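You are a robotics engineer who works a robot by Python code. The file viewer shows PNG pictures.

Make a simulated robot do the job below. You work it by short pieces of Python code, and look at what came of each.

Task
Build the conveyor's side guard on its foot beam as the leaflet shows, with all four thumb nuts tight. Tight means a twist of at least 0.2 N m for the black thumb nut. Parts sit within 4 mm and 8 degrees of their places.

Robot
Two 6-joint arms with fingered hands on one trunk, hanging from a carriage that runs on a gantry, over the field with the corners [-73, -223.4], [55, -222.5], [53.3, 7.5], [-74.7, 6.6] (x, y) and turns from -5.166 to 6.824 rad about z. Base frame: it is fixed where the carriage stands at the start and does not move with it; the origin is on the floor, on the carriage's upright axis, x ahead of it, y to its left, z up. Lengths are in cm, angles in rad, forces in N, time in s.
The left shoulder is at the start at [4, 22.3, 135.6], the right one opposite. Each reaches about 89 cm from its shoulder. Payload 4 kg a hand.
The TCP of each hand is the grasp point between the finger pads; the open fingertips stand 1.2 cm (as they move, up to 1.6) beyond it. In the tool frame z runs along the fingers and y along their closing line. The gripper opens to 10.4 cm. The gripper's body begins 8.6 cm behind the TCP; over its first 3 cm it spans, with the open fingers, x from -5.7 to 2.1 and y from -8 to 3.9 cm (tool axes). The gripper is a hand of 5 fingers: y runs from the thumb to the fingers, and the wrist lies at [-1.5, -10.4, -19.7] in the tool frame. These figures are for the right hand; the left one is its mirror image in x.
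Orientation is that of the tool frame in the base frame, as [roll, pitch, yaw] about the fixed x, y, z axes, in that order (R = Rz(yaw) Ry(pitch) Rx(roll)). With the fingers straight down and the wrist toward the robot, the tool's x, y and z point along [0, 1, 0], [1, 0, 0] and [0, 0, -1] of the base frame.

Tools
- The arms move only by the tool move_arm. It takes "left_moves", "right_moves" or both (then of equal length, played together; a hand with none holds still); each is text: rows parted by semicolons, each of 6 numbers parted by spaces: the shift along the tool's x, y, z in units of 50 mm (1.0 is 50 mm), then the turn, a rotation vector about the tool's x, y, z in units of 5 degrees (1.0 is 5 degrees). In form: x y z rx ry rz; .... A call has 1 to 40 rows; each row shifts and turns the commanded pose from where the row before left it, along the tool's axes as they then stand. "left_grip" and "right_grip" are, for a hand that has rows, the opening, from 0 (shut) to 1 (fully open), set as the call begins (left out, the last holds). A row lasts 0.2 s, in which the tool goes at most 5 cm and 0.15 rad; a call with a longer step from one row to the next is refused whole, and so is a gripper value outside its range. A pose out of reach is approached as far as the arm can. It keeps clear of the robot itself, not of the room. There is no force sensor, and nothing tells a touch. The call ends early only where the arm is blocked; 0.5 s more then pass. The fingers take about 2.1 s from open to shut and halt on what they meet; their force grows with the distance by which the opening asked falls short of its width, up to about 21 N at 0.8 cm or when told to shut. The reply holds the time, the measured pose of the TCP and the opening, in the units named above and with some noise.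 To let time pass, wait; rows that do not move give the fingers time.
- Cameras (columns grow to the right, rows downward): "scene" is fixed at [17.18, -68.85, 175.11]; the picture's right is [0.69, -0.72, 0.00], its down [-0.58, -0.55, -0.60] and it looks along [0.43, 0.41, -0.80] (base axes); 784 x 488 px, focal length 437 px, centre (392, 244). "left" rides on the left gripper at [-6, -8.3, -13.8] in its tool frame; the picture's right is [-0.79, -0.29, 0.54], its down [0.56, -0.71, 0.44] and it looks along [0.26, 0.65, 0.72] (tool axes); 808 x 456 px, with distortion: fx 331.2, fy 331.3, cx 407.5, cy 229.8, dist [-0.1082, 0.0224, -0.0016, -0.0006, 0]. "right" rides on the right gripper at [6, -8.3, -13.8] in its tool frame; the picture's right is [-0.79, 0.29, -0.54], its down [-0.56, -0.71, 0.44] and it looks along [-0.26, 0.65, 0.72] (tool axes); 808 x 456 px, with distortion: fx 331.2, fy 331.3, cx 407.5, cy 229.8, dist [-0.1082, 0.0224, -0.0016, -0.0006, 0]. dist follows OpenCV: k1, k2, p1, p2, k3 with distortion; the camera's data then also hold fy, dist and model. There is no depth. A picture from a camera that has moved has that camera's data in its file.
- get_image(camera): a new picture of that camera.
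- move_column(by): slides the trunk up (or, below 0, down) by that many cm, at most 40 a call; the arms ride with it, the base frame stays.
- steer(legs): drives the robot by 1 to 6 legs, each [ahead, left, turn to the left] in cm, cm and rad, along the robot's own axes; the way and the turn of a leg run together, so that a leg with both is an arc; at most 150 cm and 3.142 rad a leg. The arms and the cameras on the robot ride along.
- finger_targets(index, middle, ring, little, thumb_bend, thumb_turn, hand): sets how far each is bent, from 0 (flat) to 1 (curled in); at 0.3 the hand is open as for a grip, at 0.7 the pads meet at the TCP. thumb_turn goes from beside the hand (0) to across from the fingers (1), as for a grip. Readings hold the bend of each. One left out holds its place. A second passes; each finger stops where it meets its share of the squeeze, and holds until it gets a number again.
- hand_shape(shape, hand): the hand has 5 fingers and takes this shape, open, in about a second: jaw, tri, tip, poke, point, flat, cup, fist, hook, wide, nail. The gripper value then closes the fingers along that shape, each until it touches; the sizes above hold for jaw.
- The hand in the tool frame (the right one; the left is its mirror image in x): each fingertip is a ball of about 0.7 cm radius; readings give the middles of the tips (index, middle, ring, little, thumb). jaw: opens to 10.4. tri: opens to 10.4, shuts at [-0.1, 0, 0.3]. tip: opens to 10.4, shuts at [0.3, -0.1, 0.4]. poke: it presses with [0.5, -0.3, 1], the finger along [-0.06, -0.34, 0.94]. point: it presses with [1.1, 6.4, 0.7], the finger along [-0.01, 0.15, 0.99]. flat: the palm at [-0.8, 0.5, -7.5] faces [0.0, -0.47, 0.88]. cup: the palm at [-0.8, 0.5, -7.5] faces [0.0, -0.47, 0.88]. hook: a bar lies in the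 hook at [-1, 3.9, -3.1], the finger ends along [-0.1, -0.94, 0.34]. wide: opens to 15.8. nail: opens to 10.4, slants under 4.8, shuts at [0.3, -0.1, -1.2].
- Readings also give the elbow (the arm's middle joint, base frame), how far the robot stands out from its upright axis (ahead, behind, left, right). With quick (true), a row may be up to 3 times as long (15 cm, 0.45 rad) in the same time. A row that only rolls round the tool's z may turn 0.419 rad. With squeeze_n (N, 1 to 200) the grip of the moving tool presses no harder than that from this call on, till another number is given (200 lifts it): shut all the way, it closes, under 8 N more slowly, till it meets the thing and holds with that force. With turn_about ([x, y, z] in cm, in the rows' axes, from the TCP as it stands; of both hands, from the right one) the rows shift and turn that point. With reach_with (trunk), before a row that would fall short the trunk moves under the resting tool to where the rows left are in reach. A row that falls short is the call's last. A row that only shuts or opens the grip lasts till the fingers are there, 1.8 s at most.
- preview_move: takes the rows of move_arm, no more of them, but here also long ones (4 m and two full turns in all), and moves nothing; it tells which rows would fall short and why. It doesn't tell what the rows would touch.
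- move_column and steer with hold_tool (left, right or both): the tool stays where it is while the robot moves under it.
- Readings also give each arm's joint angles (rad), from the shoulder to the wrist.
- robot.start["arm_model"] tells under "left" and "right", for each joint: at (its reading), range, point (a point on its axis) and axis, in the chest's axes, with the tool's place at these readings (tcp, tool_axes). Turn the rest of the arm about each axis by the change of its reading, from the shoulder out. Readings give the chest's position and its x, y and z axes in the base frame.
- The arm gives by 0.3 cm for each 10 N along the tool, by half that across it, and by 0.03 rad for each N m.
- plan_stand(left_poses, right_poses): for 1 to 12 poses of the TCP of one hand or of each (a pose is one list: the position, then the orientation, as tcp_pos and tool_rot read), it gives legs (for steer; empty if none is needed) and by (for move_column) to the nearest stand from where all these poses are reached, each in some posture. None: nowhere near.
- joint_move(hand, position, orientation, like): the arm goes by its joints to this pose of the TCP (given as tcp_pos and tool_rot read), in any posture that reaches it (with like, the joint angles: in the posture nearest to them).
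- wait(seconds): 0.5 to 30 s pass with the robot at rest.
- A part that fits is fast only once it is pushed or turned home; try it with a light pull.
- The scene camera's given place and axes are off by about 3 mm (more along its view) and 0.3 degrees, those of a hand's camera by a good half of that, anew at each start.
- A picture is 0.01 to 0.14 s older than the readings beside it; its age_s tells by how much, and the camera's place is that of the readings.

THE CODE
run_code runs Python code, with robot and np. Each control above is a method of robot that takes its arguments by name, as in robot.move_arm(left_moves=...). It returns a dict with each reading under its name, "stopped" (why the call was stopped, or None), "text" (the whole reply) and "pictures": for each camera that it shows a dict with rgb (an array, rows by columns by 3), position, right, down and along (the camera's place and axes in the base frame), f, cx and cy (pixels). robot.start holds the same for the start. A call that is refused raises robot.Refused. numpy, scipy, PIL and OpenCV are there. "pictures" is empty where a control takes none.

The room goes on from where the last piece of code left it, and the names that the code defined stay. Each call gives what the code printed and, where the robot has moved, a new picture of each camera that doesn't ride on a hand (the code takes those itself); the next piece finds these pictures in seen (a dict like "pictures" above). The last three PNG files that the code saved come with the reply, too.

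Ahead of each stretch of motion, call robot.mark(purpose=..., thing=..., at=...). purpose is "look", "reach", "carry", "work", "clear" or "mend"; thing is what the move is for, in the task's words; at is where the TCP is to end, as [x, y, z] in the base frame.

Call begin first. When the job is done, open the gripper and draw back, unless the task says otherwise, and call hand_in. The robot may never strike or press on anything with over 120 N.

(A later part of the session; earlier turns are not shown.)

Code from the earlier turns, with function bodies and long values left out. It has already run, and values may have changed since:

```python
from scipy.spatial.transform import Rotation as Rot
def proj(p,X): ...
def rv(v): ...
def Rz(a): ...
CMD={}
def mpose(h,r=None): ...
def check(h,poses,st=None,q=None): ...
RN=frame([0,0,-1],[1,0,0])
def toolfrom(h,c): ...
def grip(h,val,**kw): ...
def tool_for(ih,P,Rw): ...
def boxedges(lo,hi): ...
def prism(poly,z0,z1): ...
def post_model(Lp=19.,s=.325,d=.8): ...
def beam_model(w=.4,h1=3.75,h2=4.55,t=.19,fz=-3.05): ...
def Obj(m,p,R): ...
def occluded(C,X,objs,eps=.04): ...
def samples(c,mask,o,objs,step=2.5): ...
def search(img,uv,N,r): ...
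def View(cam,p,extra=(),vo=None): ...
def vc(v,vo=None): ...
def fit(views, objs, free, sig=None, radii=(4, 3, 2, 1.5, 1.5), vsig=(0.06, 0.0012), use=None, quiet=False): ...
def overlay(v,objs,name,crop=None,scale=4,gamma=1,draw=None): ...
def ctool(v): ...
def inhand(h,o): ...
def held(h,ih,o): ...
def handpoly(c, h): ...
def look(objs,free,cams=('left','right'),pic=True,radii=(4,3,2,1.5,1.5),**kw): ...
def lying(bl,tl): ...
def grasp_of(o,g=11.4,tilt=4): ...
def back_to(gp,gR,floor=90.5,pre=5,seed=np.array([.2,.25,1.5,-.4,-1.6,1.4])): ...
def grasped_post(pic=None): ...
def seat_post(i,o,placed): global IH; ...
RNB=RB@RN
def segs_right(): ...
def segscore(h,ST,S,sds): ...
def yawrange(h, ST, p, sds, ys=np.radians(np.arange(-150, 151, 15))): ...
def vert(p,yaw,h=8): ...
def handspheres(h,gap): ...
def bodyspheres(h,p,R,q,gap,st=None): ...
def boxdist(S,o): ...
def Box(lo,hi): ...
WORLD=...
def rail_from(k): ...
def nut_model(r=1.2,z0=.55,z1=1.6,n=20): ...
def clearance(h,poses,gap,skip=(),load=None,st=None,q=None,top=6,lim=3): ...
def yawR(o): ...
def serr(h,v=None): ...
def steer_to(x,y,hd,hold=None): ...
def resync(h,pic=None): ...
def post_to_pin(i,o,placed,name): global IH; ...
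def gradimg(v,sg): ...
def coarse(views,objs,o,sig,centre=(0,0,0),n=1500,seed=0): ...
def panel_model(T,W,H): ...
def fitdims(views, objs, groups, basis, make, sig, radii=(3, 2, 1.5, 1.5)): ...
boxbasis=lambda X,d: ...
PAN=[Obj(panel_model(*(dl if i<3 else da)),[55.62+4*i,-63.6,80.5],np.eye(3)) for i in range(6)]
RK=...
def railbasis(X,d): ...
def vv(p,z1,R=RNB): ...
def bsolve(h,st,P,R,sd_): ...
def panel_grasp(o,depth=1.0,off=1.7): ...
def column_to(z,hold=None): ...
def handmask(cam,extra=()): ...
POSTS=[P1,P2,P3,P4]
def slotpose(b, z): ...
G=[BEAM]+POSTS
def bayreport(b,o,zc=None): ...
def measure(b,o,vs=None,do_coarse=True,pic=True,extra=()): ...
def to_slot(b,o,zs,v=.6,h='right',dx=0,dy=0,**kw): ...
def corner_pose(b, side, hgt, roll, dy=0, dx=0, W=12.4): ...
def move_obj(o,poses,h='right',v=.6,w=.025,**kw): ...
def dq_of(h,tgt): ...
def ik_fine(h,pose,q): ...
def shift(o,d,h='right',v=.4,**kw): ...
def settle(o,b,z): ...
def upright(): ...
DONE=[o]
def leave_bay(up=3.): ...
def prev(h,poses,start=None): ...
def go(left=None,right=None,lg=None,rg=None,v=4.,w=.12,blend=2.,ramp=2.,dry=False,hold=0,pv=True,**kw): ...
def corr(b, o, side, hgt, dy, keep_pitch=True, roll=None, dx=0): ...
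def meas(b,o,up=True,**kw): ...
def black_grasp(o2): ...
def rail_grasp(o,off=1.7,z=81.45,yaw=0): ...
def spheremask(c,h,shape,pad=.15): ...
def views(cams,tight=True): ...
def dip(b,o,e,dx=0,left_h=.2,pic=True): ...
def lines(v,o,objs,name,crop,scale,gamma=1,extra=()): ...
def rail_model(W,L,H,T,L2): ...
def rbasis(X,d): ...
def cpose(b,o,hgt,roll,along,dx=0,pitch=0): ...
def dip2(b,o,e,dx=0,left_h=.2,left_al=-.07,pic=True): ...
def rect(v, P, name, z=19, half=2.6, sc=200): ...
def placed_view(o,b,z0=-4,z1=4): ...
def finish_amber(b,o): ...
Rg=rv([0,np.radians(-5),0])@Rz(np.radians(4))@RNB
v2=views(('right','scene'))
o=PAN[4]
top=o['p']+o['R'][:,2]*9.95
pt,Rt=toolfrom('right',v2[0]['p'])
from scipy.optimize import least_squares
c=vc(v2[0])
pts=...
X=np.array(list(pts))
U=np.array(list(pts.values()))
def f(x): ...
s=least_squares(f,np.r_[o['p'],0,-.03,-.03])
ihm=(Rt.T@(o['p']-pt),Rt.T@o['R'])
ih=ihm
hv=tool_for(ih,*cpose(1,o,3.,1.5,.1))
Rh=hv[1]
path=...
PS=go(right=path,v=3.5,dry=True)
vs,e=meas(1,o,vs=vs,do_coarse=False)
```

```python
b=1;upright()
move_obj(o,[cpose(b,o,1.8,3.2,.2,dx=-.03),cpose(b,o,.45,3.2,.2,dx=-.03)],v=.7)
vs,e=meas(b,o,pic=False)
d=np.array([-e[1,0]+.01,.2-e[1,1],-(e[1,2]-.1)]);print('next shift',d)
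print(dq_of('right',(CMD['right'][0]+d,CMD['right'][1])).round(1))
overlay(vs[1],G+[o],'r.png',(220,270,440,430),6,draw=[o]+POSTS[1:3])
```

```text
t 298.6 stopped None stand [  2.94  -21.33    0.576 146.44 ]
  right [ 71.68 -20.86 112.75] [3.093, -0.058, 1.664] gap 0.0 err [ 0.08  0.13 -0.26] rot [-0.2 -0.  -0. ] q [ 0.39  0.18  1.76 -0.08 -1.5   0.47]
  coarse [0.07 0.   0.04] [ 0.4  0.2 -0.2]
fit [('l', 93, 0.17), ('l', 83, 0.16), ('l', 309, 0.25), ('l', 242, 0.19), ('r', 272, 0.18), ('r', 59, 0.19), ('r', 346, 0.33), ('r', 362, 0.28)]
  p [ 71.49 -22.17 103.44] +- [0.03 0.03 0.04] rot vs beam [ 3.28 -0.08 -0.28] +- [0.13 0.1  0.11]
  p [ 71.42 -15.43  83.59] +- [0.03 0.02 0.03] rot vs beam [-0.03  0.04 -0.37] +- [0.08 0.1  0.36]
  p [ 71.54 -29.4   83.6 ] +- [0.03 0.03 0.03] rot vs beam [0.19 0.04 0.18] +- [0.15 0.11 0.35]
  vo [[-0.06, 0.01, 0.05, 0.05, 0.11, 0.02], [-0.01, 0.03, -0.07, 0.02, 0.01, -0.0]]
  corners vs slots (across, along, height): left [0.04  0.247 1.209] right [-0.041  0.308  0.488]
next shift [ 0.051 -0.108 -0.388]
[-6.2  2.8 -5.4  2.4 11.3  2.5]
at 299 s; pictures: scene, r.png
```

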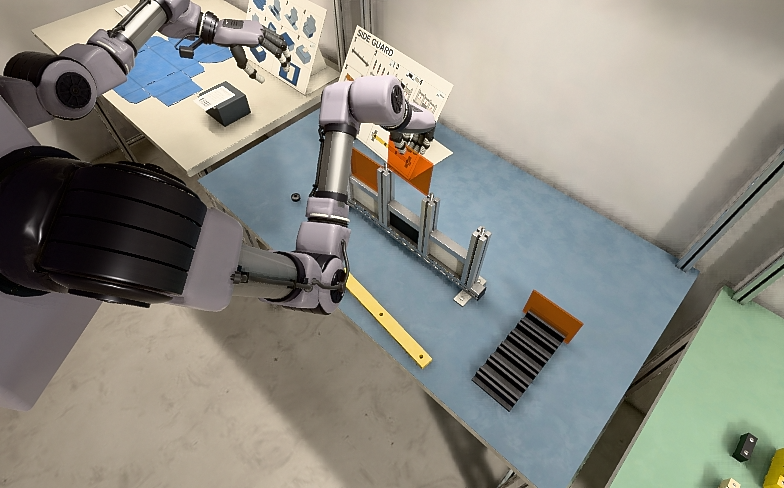

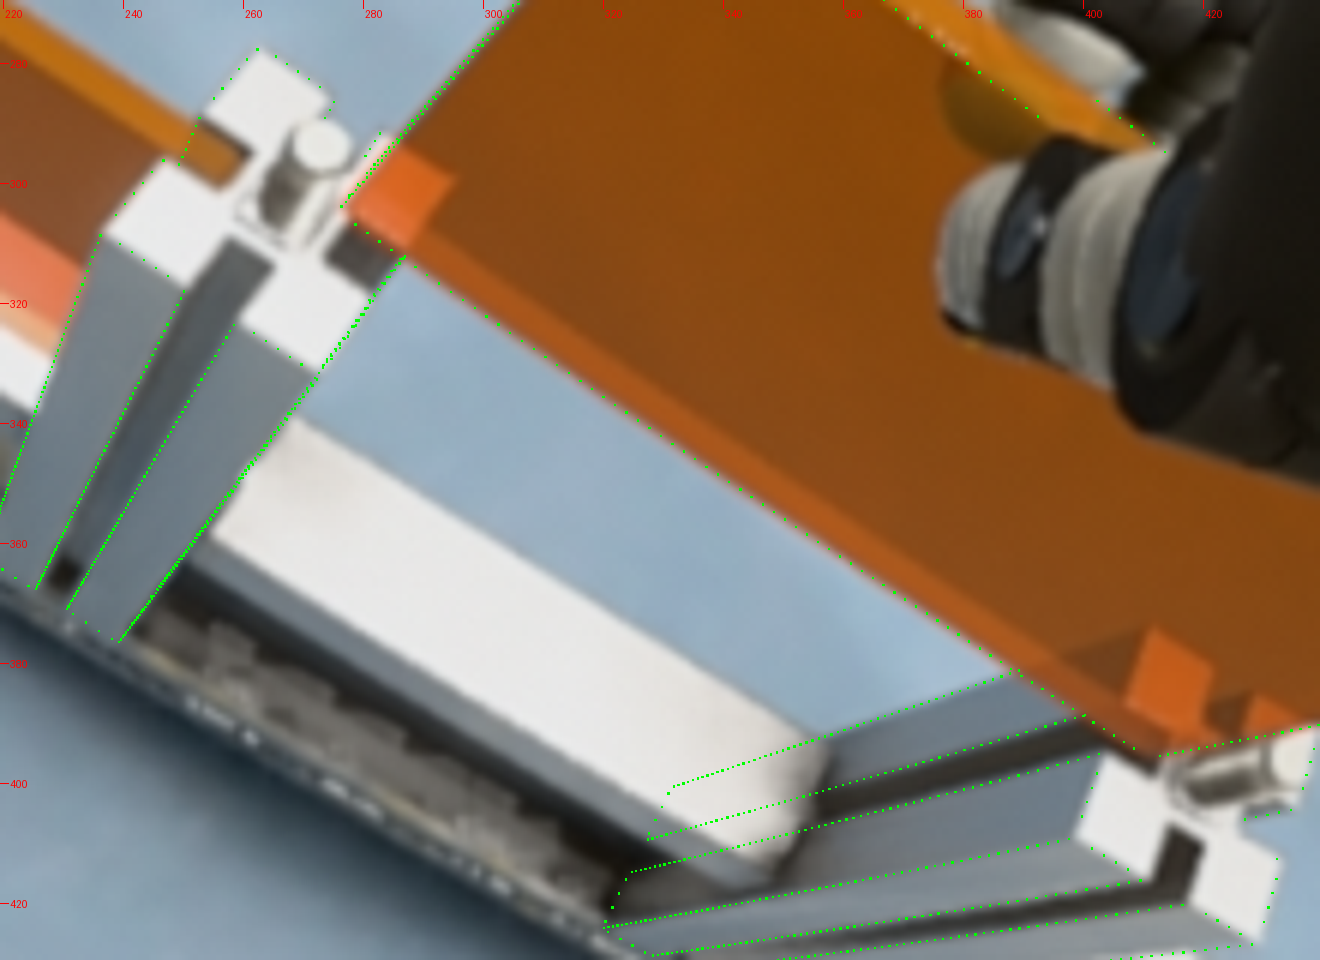

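```python
upright()
t=tool_for(inhand('right',o),*cpose(b,o,.1,3.28,.2,dx=.02));print(dq_of('right',t).round(1))
move_obj(o,[cpose(b,o,.1,3.28,.2,dx=.02)],v=.4)
vs,e=meas(b,o,pic=False)
if -.04<e[1,0]<.075 and e[1,2]>-.05:
    vs,e=dip2(b,o,e,left_h=.15,left_al=-.13,pic=False)
overlay(vs[1],G+[o],'r.png',(220,270,440,430),6,draw=[o]+POSTS[1:3])
```

```text
[-6.1  3.2 -4.4  6.7 10.5 -1.9]
t 299.3 stopped None stand [  2.93  -21.33    0.576 146.44 ]
  right [ 71.52 -20.84 112.47] [3.093, -0.054, 1.676] gap 0.0 err [-0.09  0.21 -0.15] rot [-0.4 -0.1  0.3] q [ 0.38  0.18  1.76 -0.08 -1.49  0.46]
  coarse [-0.09  0.08 -0.13] [-0.3  0.4  0.1]
fit [('l', 91, 0.23), ('l', 87, 0.16), ('l', 310, 0.24), ('l', 244, 0.17), ('r', 274, 0.18), ('r', 59, 0.14), ('r', 432, 0.33), ('r', 366, 0.28)]
  p [ 71.43 -22.14 103.05] +- [0.03 0.03 0.04] rot vs beam [3.19 0.01 0.2 ] +- [0.13 0.1  0.11]
  p [ 71.41 -15.43  83.59] +- [0.03 0.02 0.03] rot vs beam [-0.11 -0.04 -0.7 ] +- [0.07 0.1  0.3 ]
  p [ 71.53 -29.4   83.6 ] +- [0.03 0.03 0.03] rot vs beam [ 0.06 -0.04  0.18] +- [0.15 0.11 0.35]
  vo [[-0.05, 0.02, 0.05, 0.04, 0.11, -0.0], [0.05, -0.01, -0.01, -0.01, -0.05, 0.01]]
  corners vs slots (across, along, height): left [-0.03   0.238  0.801] right [-0.01   0.294  0.107]
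t 300.6 stopped None stand [  2.94  -21.33    0.576 146.44 ]
  right [ 71.71 -21.32 111.86] [3.093, -0.056, 1.674] gap 0.0 err [ 0.1   0.1  -0.11] rot [-0.3 -0.1  0.2] q [ 0.36  0.2   1.75 -0.06 -1.47  0.47]
  coarse [ 0.13 -0.02 -0.06] [ 0.7 -0.   0.1]
fit [('l', 84, 0.17), ('l', 85, 0.17), ('l', 314, 0.27), ('l', 243, 0.16), ('r', 277, 0.22), ('r', 60, 0.27), ('r', 429, 0.43), ('r', 373, 0.27)]
  p [ 71.52 -22.51 102.4 ] +- [0.03 0.03 0.04] rot vs beam [ 3.87 -0.06  0.3 ] +- [0.13 0.1  0.11]
  p [ 71.42 -15.41  83.59] +- [0.02 0.02 0.03] rot vs beam [-0.08 -0.03  0.34] +- [0.07 0.1  0.33]
  p [ 71.54 -29.4   83.6 ] +- [0.03 0.03 0.03] rot vs beam [ 0.29 -0.05  0.25] +- [0.15 0.1  0.34]
  vo [[-0.04, 0.03, 0.05, 0.04, 0.11, -0.01], [0.04, -0.0, -0.1, 0.03, 0.02, -0.0]]
  corners vs slots (across, along, height): left [ 0.025 -0.145  0.234] right [ 0.089  0.004 -0.617]
at 301 s; pictures: scene, r.png
```

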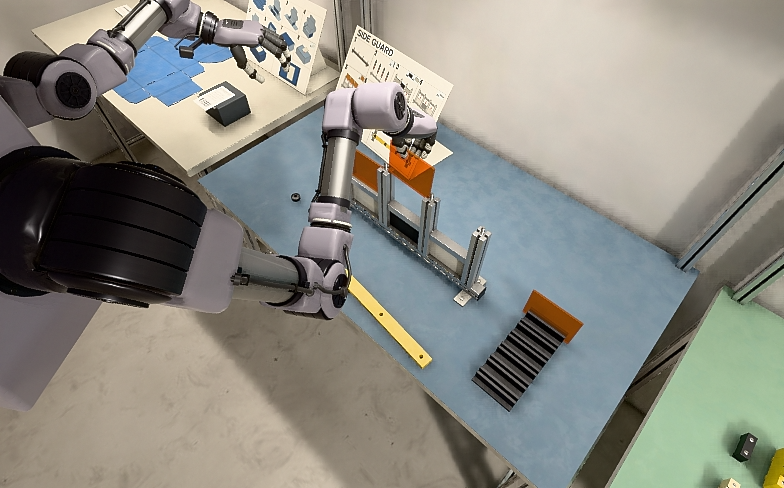

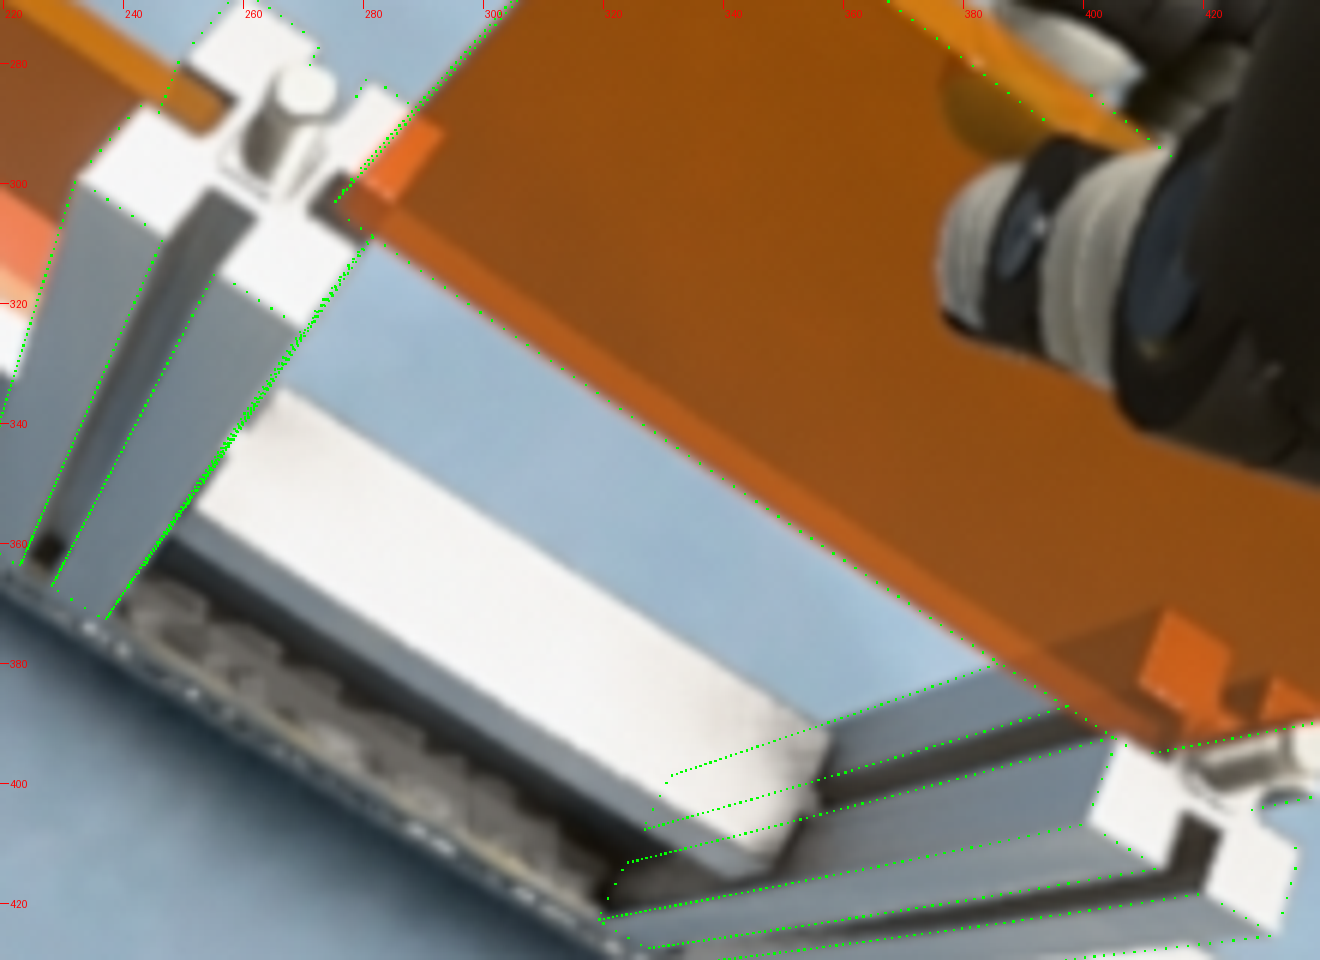

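```python
shift(o,np.array([0,0.02,-.65]))
vs,e=meas(b,o,pic=False)
if e[0,2]<-.25 and e[1,2]<-1.0:
    vs=finish_amber(b,o)
else: overlay(vs[1],G+[o],'r.png',(220,270,440,430),6,draw=[o]+POSTS[1:3])
```

```text
dq mrad [ -8.3  -2.5 -10.4  -3.   18.5   2.4]
t 301.8 stopped None stand [  2.94  -21.32    0.576 146.44 ]
  right [ 71.69 -21.38 111.15] [3.093, -0.056, 1.674] gap 0.0 err [ 0.08  0.02 -0.17] rot [-0.3 -0.1  0.2] q [ 0.36  0.2   1.74 -0.07 -1.45  0.47]
  coarse [ 0.07 -0.05  0.01] [0.2 0.1 0.1]
fit [('l', 76, 0.18), ('l', 84, 0.14), ('l', 308, 0.29), ('l', 232, 0.16), ('r', 274, 0.25), ('r', 61, 0.24), ('r', 434, 0.39), ('r', 366, 0.27)]
  p [ 71.52 -22.57 101.82] +- [0.03 0.03 0.04] rot vs beam [3.76 0.02 0.26] +- [0.14 0.11 0.11]
  p [ 71.42 -15.39  83.58] +- [0.02 0.02 0.03] rot vs beam [0.05 0.01 0.77] +- [0.07 0.1  0.32]
  p [ 71.53 -29.42  83.6 ] +- [0.03 0.03 0.03] rot vs beam [0.56 0.   0.2 ] +- [0.15 0.11 0.34]
  vo [[-0.05, 0.02, 0.05, 0.03, 0.11, -0.01], [0.01, -0.0, -0.07, 0.04, 0.01, -0.02]]
  corners vs slots (across, along, height): left [ 0.01  -0.174 -0.351] right [ 0.074  0.041 -1.194]
t 303.4 stopped None stand [  2.94  -21.32    0.576 146.44 ]
  right [ 71.64 -20.7  108.76] [3.099, -0.005, 1.668] gap 0.0 err [ 0.08  0.02 -0.15] rot [-0.1  0.   0.1] q [ 0.36  0.14  1.66 -0.16 -1.4   0.45]
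  coarse [-0.02 -0.04  0.01] [-0.3  0.9 -0.4]
fit [('l', 59, 0.19), ('l', 84, 0.14), ('l', 304, 0.24), ('l', 224, 0.18), ('r', 236, 0.19), ('r', 45, 0.17), ('r', 313, 0.37), ('r', 376, 0.26)]
  p [ 71.45 -22.41  99.57] +- [0.03 0.03 0.04] rot vs beam [ 0.05  0.34 -0.53] +- [0.19 0.11 0.14]
  p [ 71.4  -15.43  83.59] +- [0.03 0.02 0.03] rot vs beam [ 0.01  0.04 -0.62] +- [0.08 0.1  0.37]
  p [ 71.52 -29.42  83.6 ] +- [0.03 0.03 0.03] rot vs beam [0.21 0.02 0.18] +- [0.16 0.1  0.32]
  vo [[-0.07, 0.01, 0.04, 0.02, 0.1, -0.01], [-0.05, -0.04, 0.01, -0.04, 0.03, -0.04]]
  corners vs slots (across, along, height): left [ 0.05   0.023 -3.017] right [-0.078  0.071 -3.037]
  clearance: [('post3', 'tip', 2.1, 8), ('post2', 'tip', 2.3, 8)]
t 305.3 stopped None stand [  2.94  -21.33    0.576 146.44 ]
  right [ 71.7  -20.66 101.91] [3.09, -0.003, 1.677] gap 0.0 err [ 0.18  0.06 -0.03] rot [-0.1 -0.2  0.1] q [ 0.29  0.13  1.52 -0.19 -1.19  0.49]
at 305 s; pictures: scene, l.png, r.png
```

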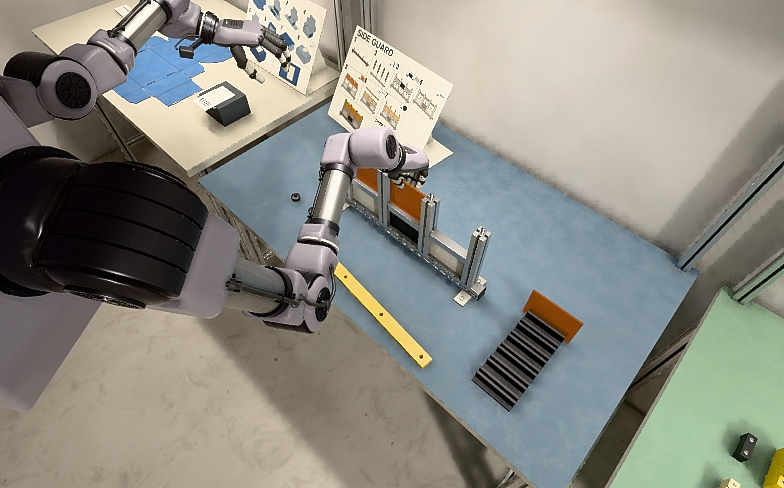

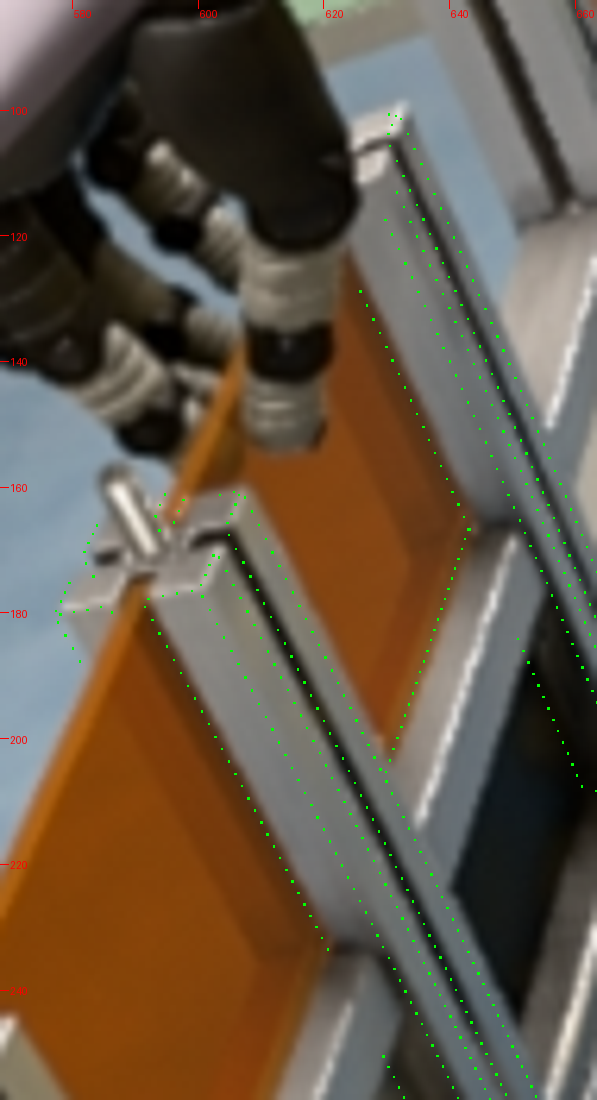

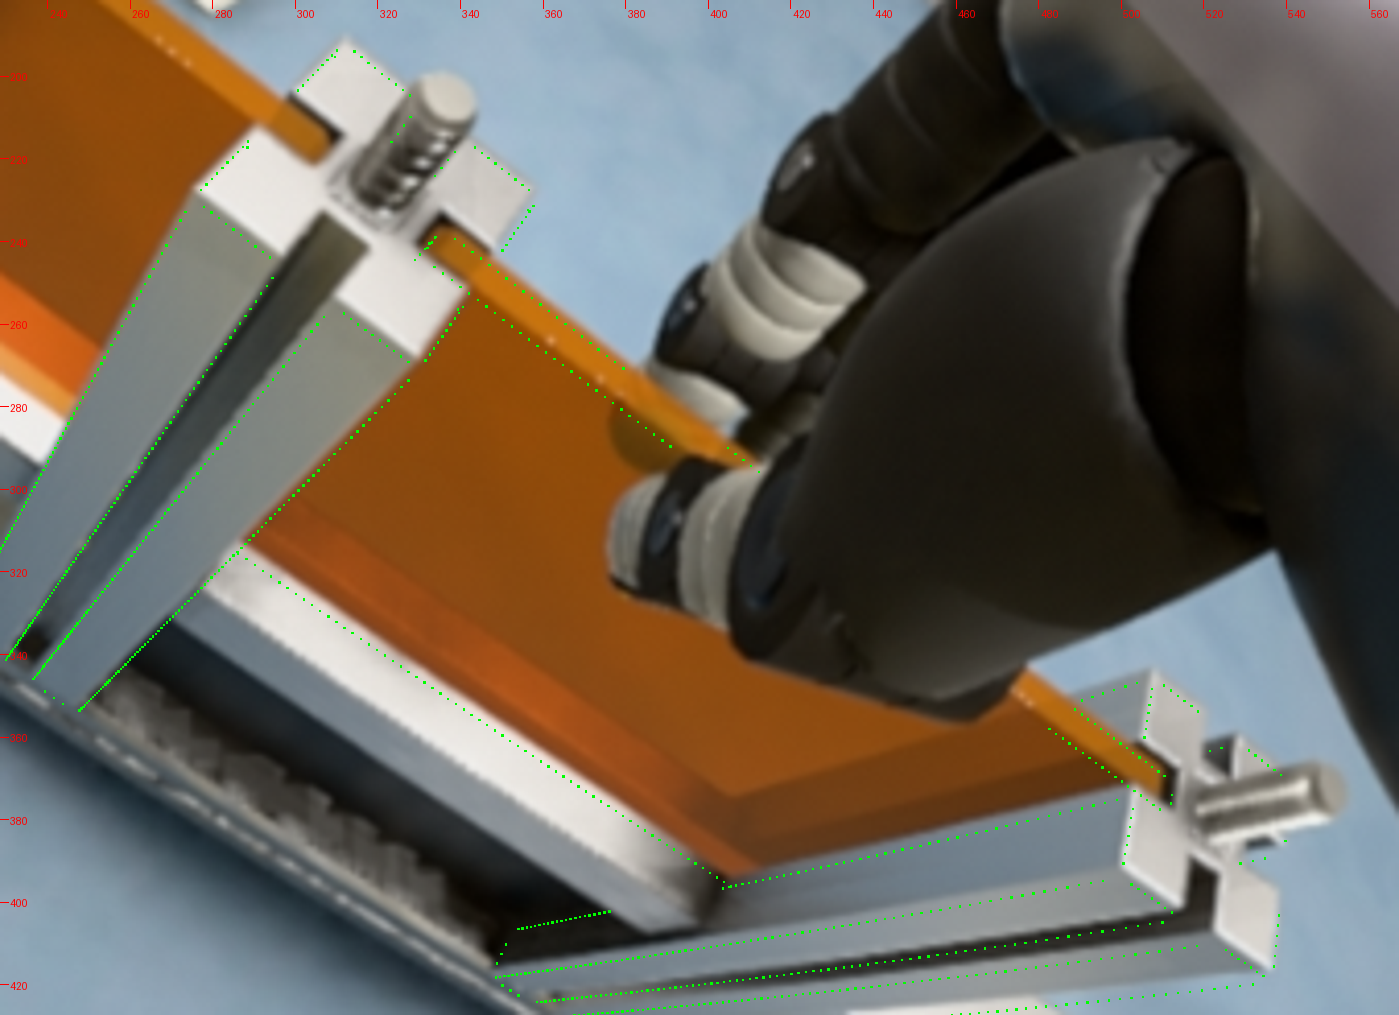

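```python
settle(o,1,92.6);DONE.append(o);WORLD['up2']=o
o=PAN[5]
Rg=rv([0,np.radians(-3.5),0])@Rz(np.radians(5))@RNB
top=o['p']+o['R'][:,2]*9.95;print(top)
p0,R0=CMD['right']
hov=(np.array([top[0]-.35,-61.65,92.4]),Rg)
path=[(p0+[-.1,0,2.6],R0),(np.array([69.5,-22,107.]),R0),(np.array([64.,-30,106.]),Rg),(np.array([63,-43,98.]),Rg),(np.array([67.5,-57,94.]),Rg),hov]
PS=go(right=path,v=4,dry=True)
clearance('right',PS['right'],2.2)
print(check('right',[hov,(hov[0]+[0,0,.9],Rg)]))
```

```text
[ 75.747 -63.336  90.501]
right n 16 margin 0.51 smin 0.15 dq 0.34 q [-0.02  0.87  0.99  0.94 -0.49  0.03]
  preview: every row is in reach
right fingertips at the last pose, as now bent (base frame): [[76.2, -61.0, 91.8], [76.2, -62.6, 92.0], [76.2, -64.2, 92.3], [76.1, -65.9, 93.5], [74.7, -61.7, 91.9]]
  clearance: [('up2', 'tip', 0.8, 0), ('pan5', 'tip', 1.1, 14), ('post2', 'tip', 2.2, 0), ('post3', 'tip', 2.5, 0), ('post4', 'tip', 2.6, 9), ('post4', 'finger', 2.6, 9)]
(True, 'n 2 margin 0.96 smin 0.15 dq 1.13 q [-0.05  0.89  1.03  0.92 -0.5   0.08]', array([-0.047,  0.892,  1.033,  0.923, -0.495,  0.082]))
at 305 s; pictures: scene
```

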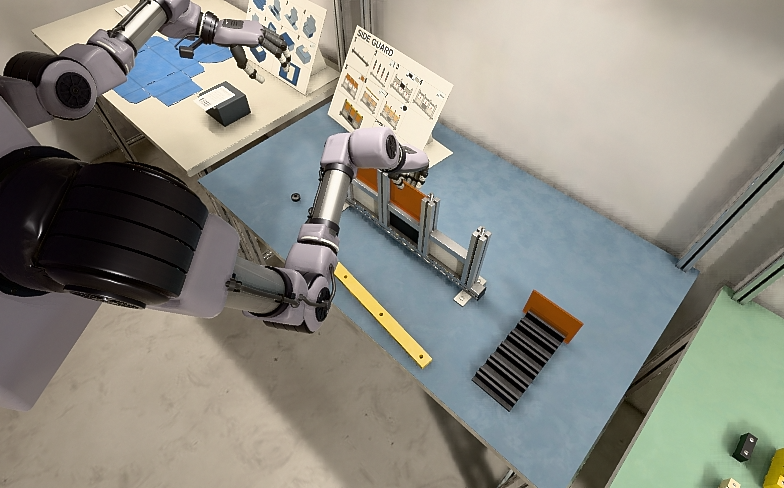

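```python
robot.mark(purpose='clear',thing='second amber panel',at=[69.5,-22,107])
grip('right',.22)
robot.mark(purpose='reach',thing='third amber panel',at=[75.5,-61.65,89.9])
go(right=path,v=4)
v2=views(('right',))
objs=G+[RK,PAN[5]]
fit(v2,objs,[o],use=[o],sig=[[.4,.4,.03,.001,.05,.03]],radii=(4,3,2,1.5,1.5))
overlay(v2[0],objs,'r.png',draw=[o])
print(o['p']+o['R'][:,2]*9.95)
print(toolfrom('right',v2[0]['p'])[0],CMD['right'][0])
go(right=[(np.array([75.45,-61.65,89.98]),Rg)],v=1,dry=True);
```

```text
t 306.9 stopped None stand [  2.94  -21.33    0.576 146.44 ]
  right [ 71.67 -20.63 101.91] [3.09, -0.004, 1.678] gap 2.36 err [ 0.15  0.09 -0.03] rot [-0.  -0.2  0.1] q [ 0.29  0.12  1.52 -0.19 -1.19  0.49]
  tips [[0.68, 1.95, 0.44], [-0.99, 1.96, 0.38], [-2.67, 1.89, -0.05], [-4.68, 2.03, -1.2], [-0.06, -1.99, 0.25]] bend [0.61, 0.61, 0.61, 0.61, 0.61, 1.0]
t 310.5 stopped None stand [  2.94  -21.32    0.576 146.44 ]
  right [ 75.54 -61.4   92.3 ] [3.079, 0.003, 1.671] gap 2.37 err [ 0.14  0.25 -0.1 ] rot [ 0.2 -0.1  0.3] q [-0.    0.87  0.98  0.95 -0.49  0.01]
fit [('r', 181, 0.22)]
  p [ 75.74 -63.46  80.55] +- [0.07 0.07 0.03] rot vs beam [-0.15  0.11 -0.26] +- [0.05 0.25 0.22]
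  vo [[0.0, -0.0, -0.0, -0.0, 0.0, -0.0]]
[ 75.762 -63.434  90.499]
[ 75.536 -61.59   92.373] [ 75.397 -61.65   92.4  ]
right n 5 margin 0.81 smin 0.13 dq 0.06 q [ 0.08  0.82  0.85  1.   -0.47 -0.14]
  preview: every row is in reach
right fingertips at the last pose, as now bent (base frame): [[77.5, -60.8, 89.6], [77.7, -62.5, 89.6], [77.8, -64.2, 90.0], [77.9, -66.1, 91.2], [73.7, -61.9, 89.5]]
at 311 s; pictures: scene, r.png
```

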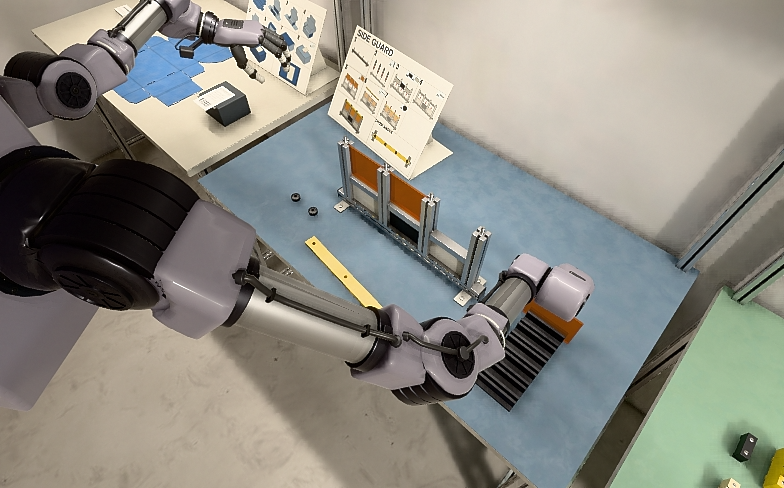

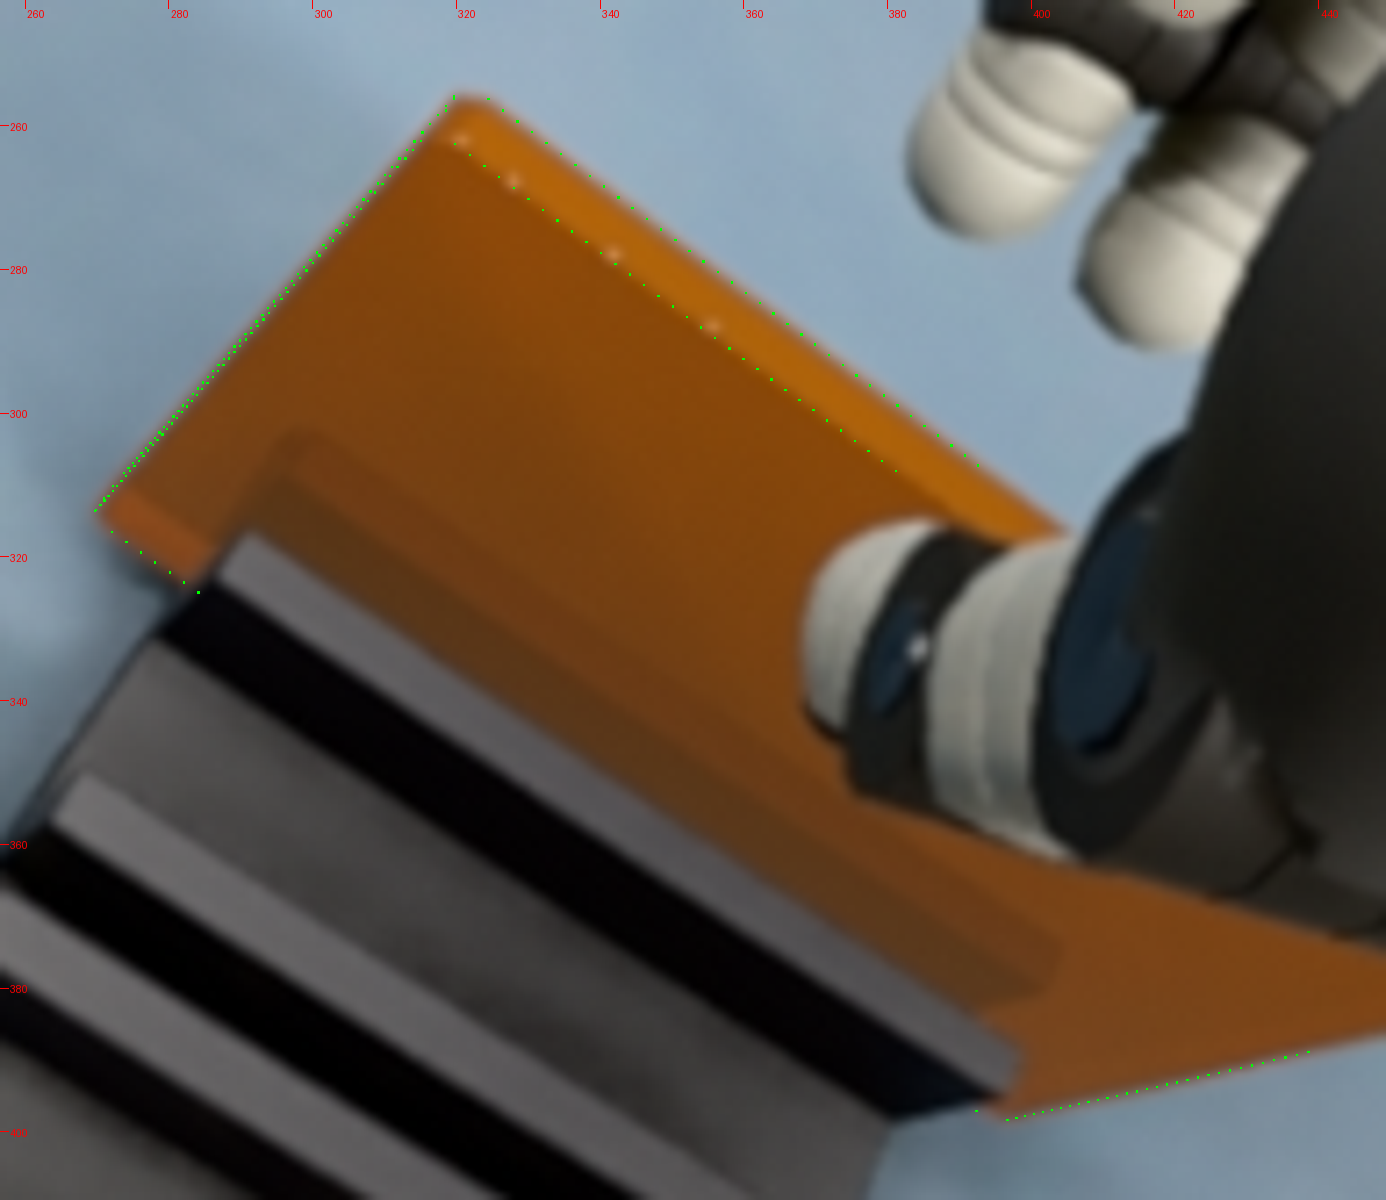

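```python
gp=np.array([75.58,-61.7,89.95])
go(right=[(gp,Rg)],v=1.,blend=.3)
p,R=mpose('right')
if abs(p[2]-89.85)<.35:
    grip('right',0)
    WORLD.pop('pan5')
    robot.mark(purpose='carry',thing='third amber panel',at=[71.7,-34.8,102.0])
    ih=inhand('right',o)
    go(right=[(gp+[-.2,0,3.3],Rg)],v=1.5);held('right',ih,o)
v2=views(('right',))
coarse(v2,[o],o,[.15,.15,.15,.01,.03,.02],(0,1.7,9),n=2500)
fit(v2,[o],[o],sig=[[.3,.3,.3,.03,.05,.03]],radii=(3,2,1.5,1.5))
overlay(v2[0],[o],'r.png',draw=[o])
pt,Rt=toolfrom('right',v2[0]['p'])
ih=(Rt.T@(o['p']-pt),Rt.T@o['R']);print(ih[0],np.degrees(Rot.from_matrix(RN@ih[1]).as_rotvec()))
upright()
hv=tool_for(ih,*cpose(2,o,3.,1.5,.1));print(hv[0],np.degrees(Rot.from_matrix(hv[1]@RNB.T).as_rotvec()))
Rh=hv[1]
path=[(np.array([65,-56,94.]),Rg),(np.array([63,-45,97.]),Rh),(np.array([64,-34,107.]),Rh),(np.array([67,-31,115.5]),Rh),hv]
PS=go(right=path,v=3.5,dry=True)
clearance('right',PS['right'],0,load=(ih,o['m']))
vl=views(('left',))[0]
print(proj(vc(vl),[[71.6,-42.6,102.6],[71.6,-42.6,113],[71.5,-30.2,102.6],[71.5,-30.2,113]]))
```

```text
t 311.8 stopped None stand [  2.94  -21.33    0.576 146.44 ]
  right [ 75.78 -61.6   90.03] [3.077, 0.004, 1.671] gap 2.37 err [0.2  0.1  0.08] rot [ 0.1 -0.2  0.3] q [ 0.1   0.82  0.83  1.02 -0.47 -0.17]
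t 313.5 stopped None stand [  2.94  -21.33    0.576 146.44 ]
  right [ 75.77 -61.59  90.01] [3.079, 0.007, 1.67] gap 0.06 err [0.19 0.11 0.06] rot [-0.1 -0.1  0.3] q [ 0.1   0.82  0.83  1.02 -0.47 -0.17]
  tips [[0.61, 0.61, 0.38], [-1.02, 0.47, 0.32], [-2.56, 0.34, 0.15], [-4.51, 0.18, -1.19], [-0.02, -0.99, 0.15]] bend [0.7, 0.71, 0.71, 0.72, 0.68, 1.0]
t 314.8 stopped None stand [  2.94  -21.33    0.576 146.44 ]
  right [ 75.67 -61.53  93.13] [3.079, 0.007, 1.67] gap 0.01 err [ 0.29  0.17 -0.12] rot [-0.1 -0.1  0.3] q [-0.03  0.89  1.02  0.93 -0.5   0.06]
  coarse [-0.04 -0.07  0.01] [ 0.5  0.3 -2.8]
fit [('r', 280, 0.14)]
  p [ 75.32 -63.46  83.92] +- [0.07 0.07 0.07] rot vs beam [ 0.32  0.35 -3.17] +- [0.14 0.13 0.15]
  vo [[-0.0, -0.0, 0.0, -0.0, 0.0, -0.0]]
[-1.683 -0.982  9.19 ] [ 0.495  3.934 -8.344]
[ 71.661 -34.697 115.019] [ 1.032 -4.035  8.301]
right n 18 margin 0.40 smin 0.16 dq 0.28 q [ 0.09  0.76  1.97  0.39 -1.38  0.68]
  preview: every row is in reach
right fingertips at the last pose, as now bent (base frame): [[72.4, -33.9, 114.6], [72.4, -35.5, 114.6], [72.5, -37.2, 114.9], [72.5, -38.9, 116.1], [71.0, -34.8, 114.6]]
  clearance: [('post4', 'load', 1.2, 17), ('post3', 'load', 1.4, 17), ('rackbase', 'load', 1.7, 0)]
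[[637.651  65.878]
 [611.449   8.413]
 [620.481 106.242]
 [589.693  43.622]]
at 315 s; pictures: scene, r.png
```

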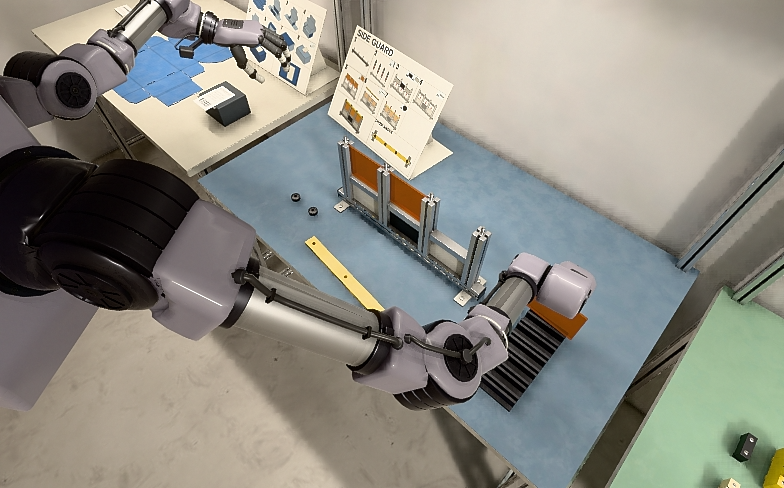

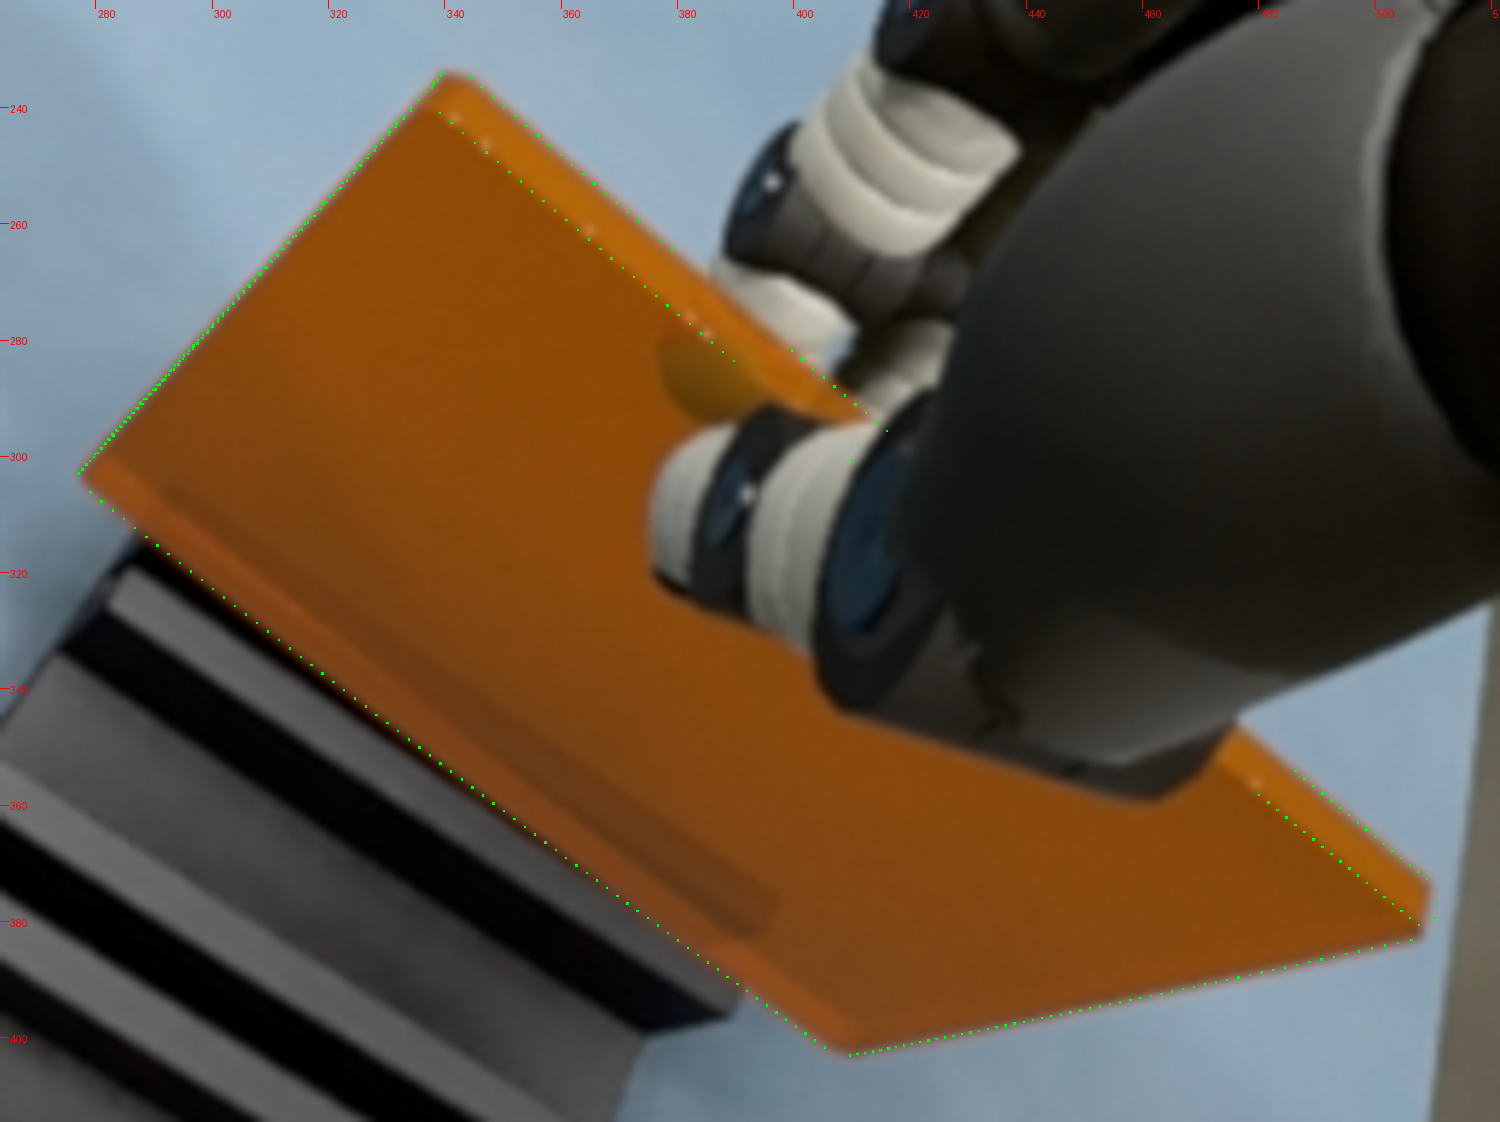

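```python
b=2
go(right=path,v=3.5);held('right',ih,o)
vs=views(('left','right'))
coarse(vs[1:],G+[o],o,[.15,.15,.15,.02,.03,.02],(0,1.7,9),n=2000)
vs,e=meas(b,o,vs=vs,do_coarse=False)
```

```text
t 318.9 stopped None stand [  2.93  -21.33    0.576 146.44 ]
  right [ 71.82 -34.65 114.94] [3.072, -0.01, 1.725] gap 0.02 err [ 0.16  0.05 -0.08] rot [-0.1  0.1  0.1] q [ 0.1   0.76  1.97  0.39 -1.38  0.67]
  coarse [ 0.3   0.11 -0.3 ] [-0.8  0.5 -0.7]
fit [('l', 82, 0.1), ('l', 84, 0.16), ('l', 248, 0.16), ('l', 210, 0.29), ('r', 281, 0.11), ('r', 32, 0.76), ('r', 277, 0.3), ('r', 368, 0.23)]
  p [ 71.6  -36.2  105.76] +- [0.03 0.03 0.04] rot vs beam [ 1.28  0.51 -0.42] +- [0.12 0.11 0.11]
  p [ 71.53 -29.38  83.6 ] +- [0.03 0.03 0.03] rot vs beam [-0.05  0.01  0.01] +- [0.09 0.11 0.39]
  p [ 71.62 -43.41  83.6 ] +- [0.03 0.03 0.03] rot vs beam [0.19 0.07 0.29] +- [0.15 0.11 0.37]
  vo [[-0.06, 0.02, 0.07, 0.07, 0.12, 0.03], [0.02, -0.02, -0.05, -0.04, -0.01, -0.05]]
  corners vs slots (across, along, height): left [0.062 0.161 3.297] right [-0.032  0.284  3.016]
at 319 s; pictures: scene, l.png, r.png
```

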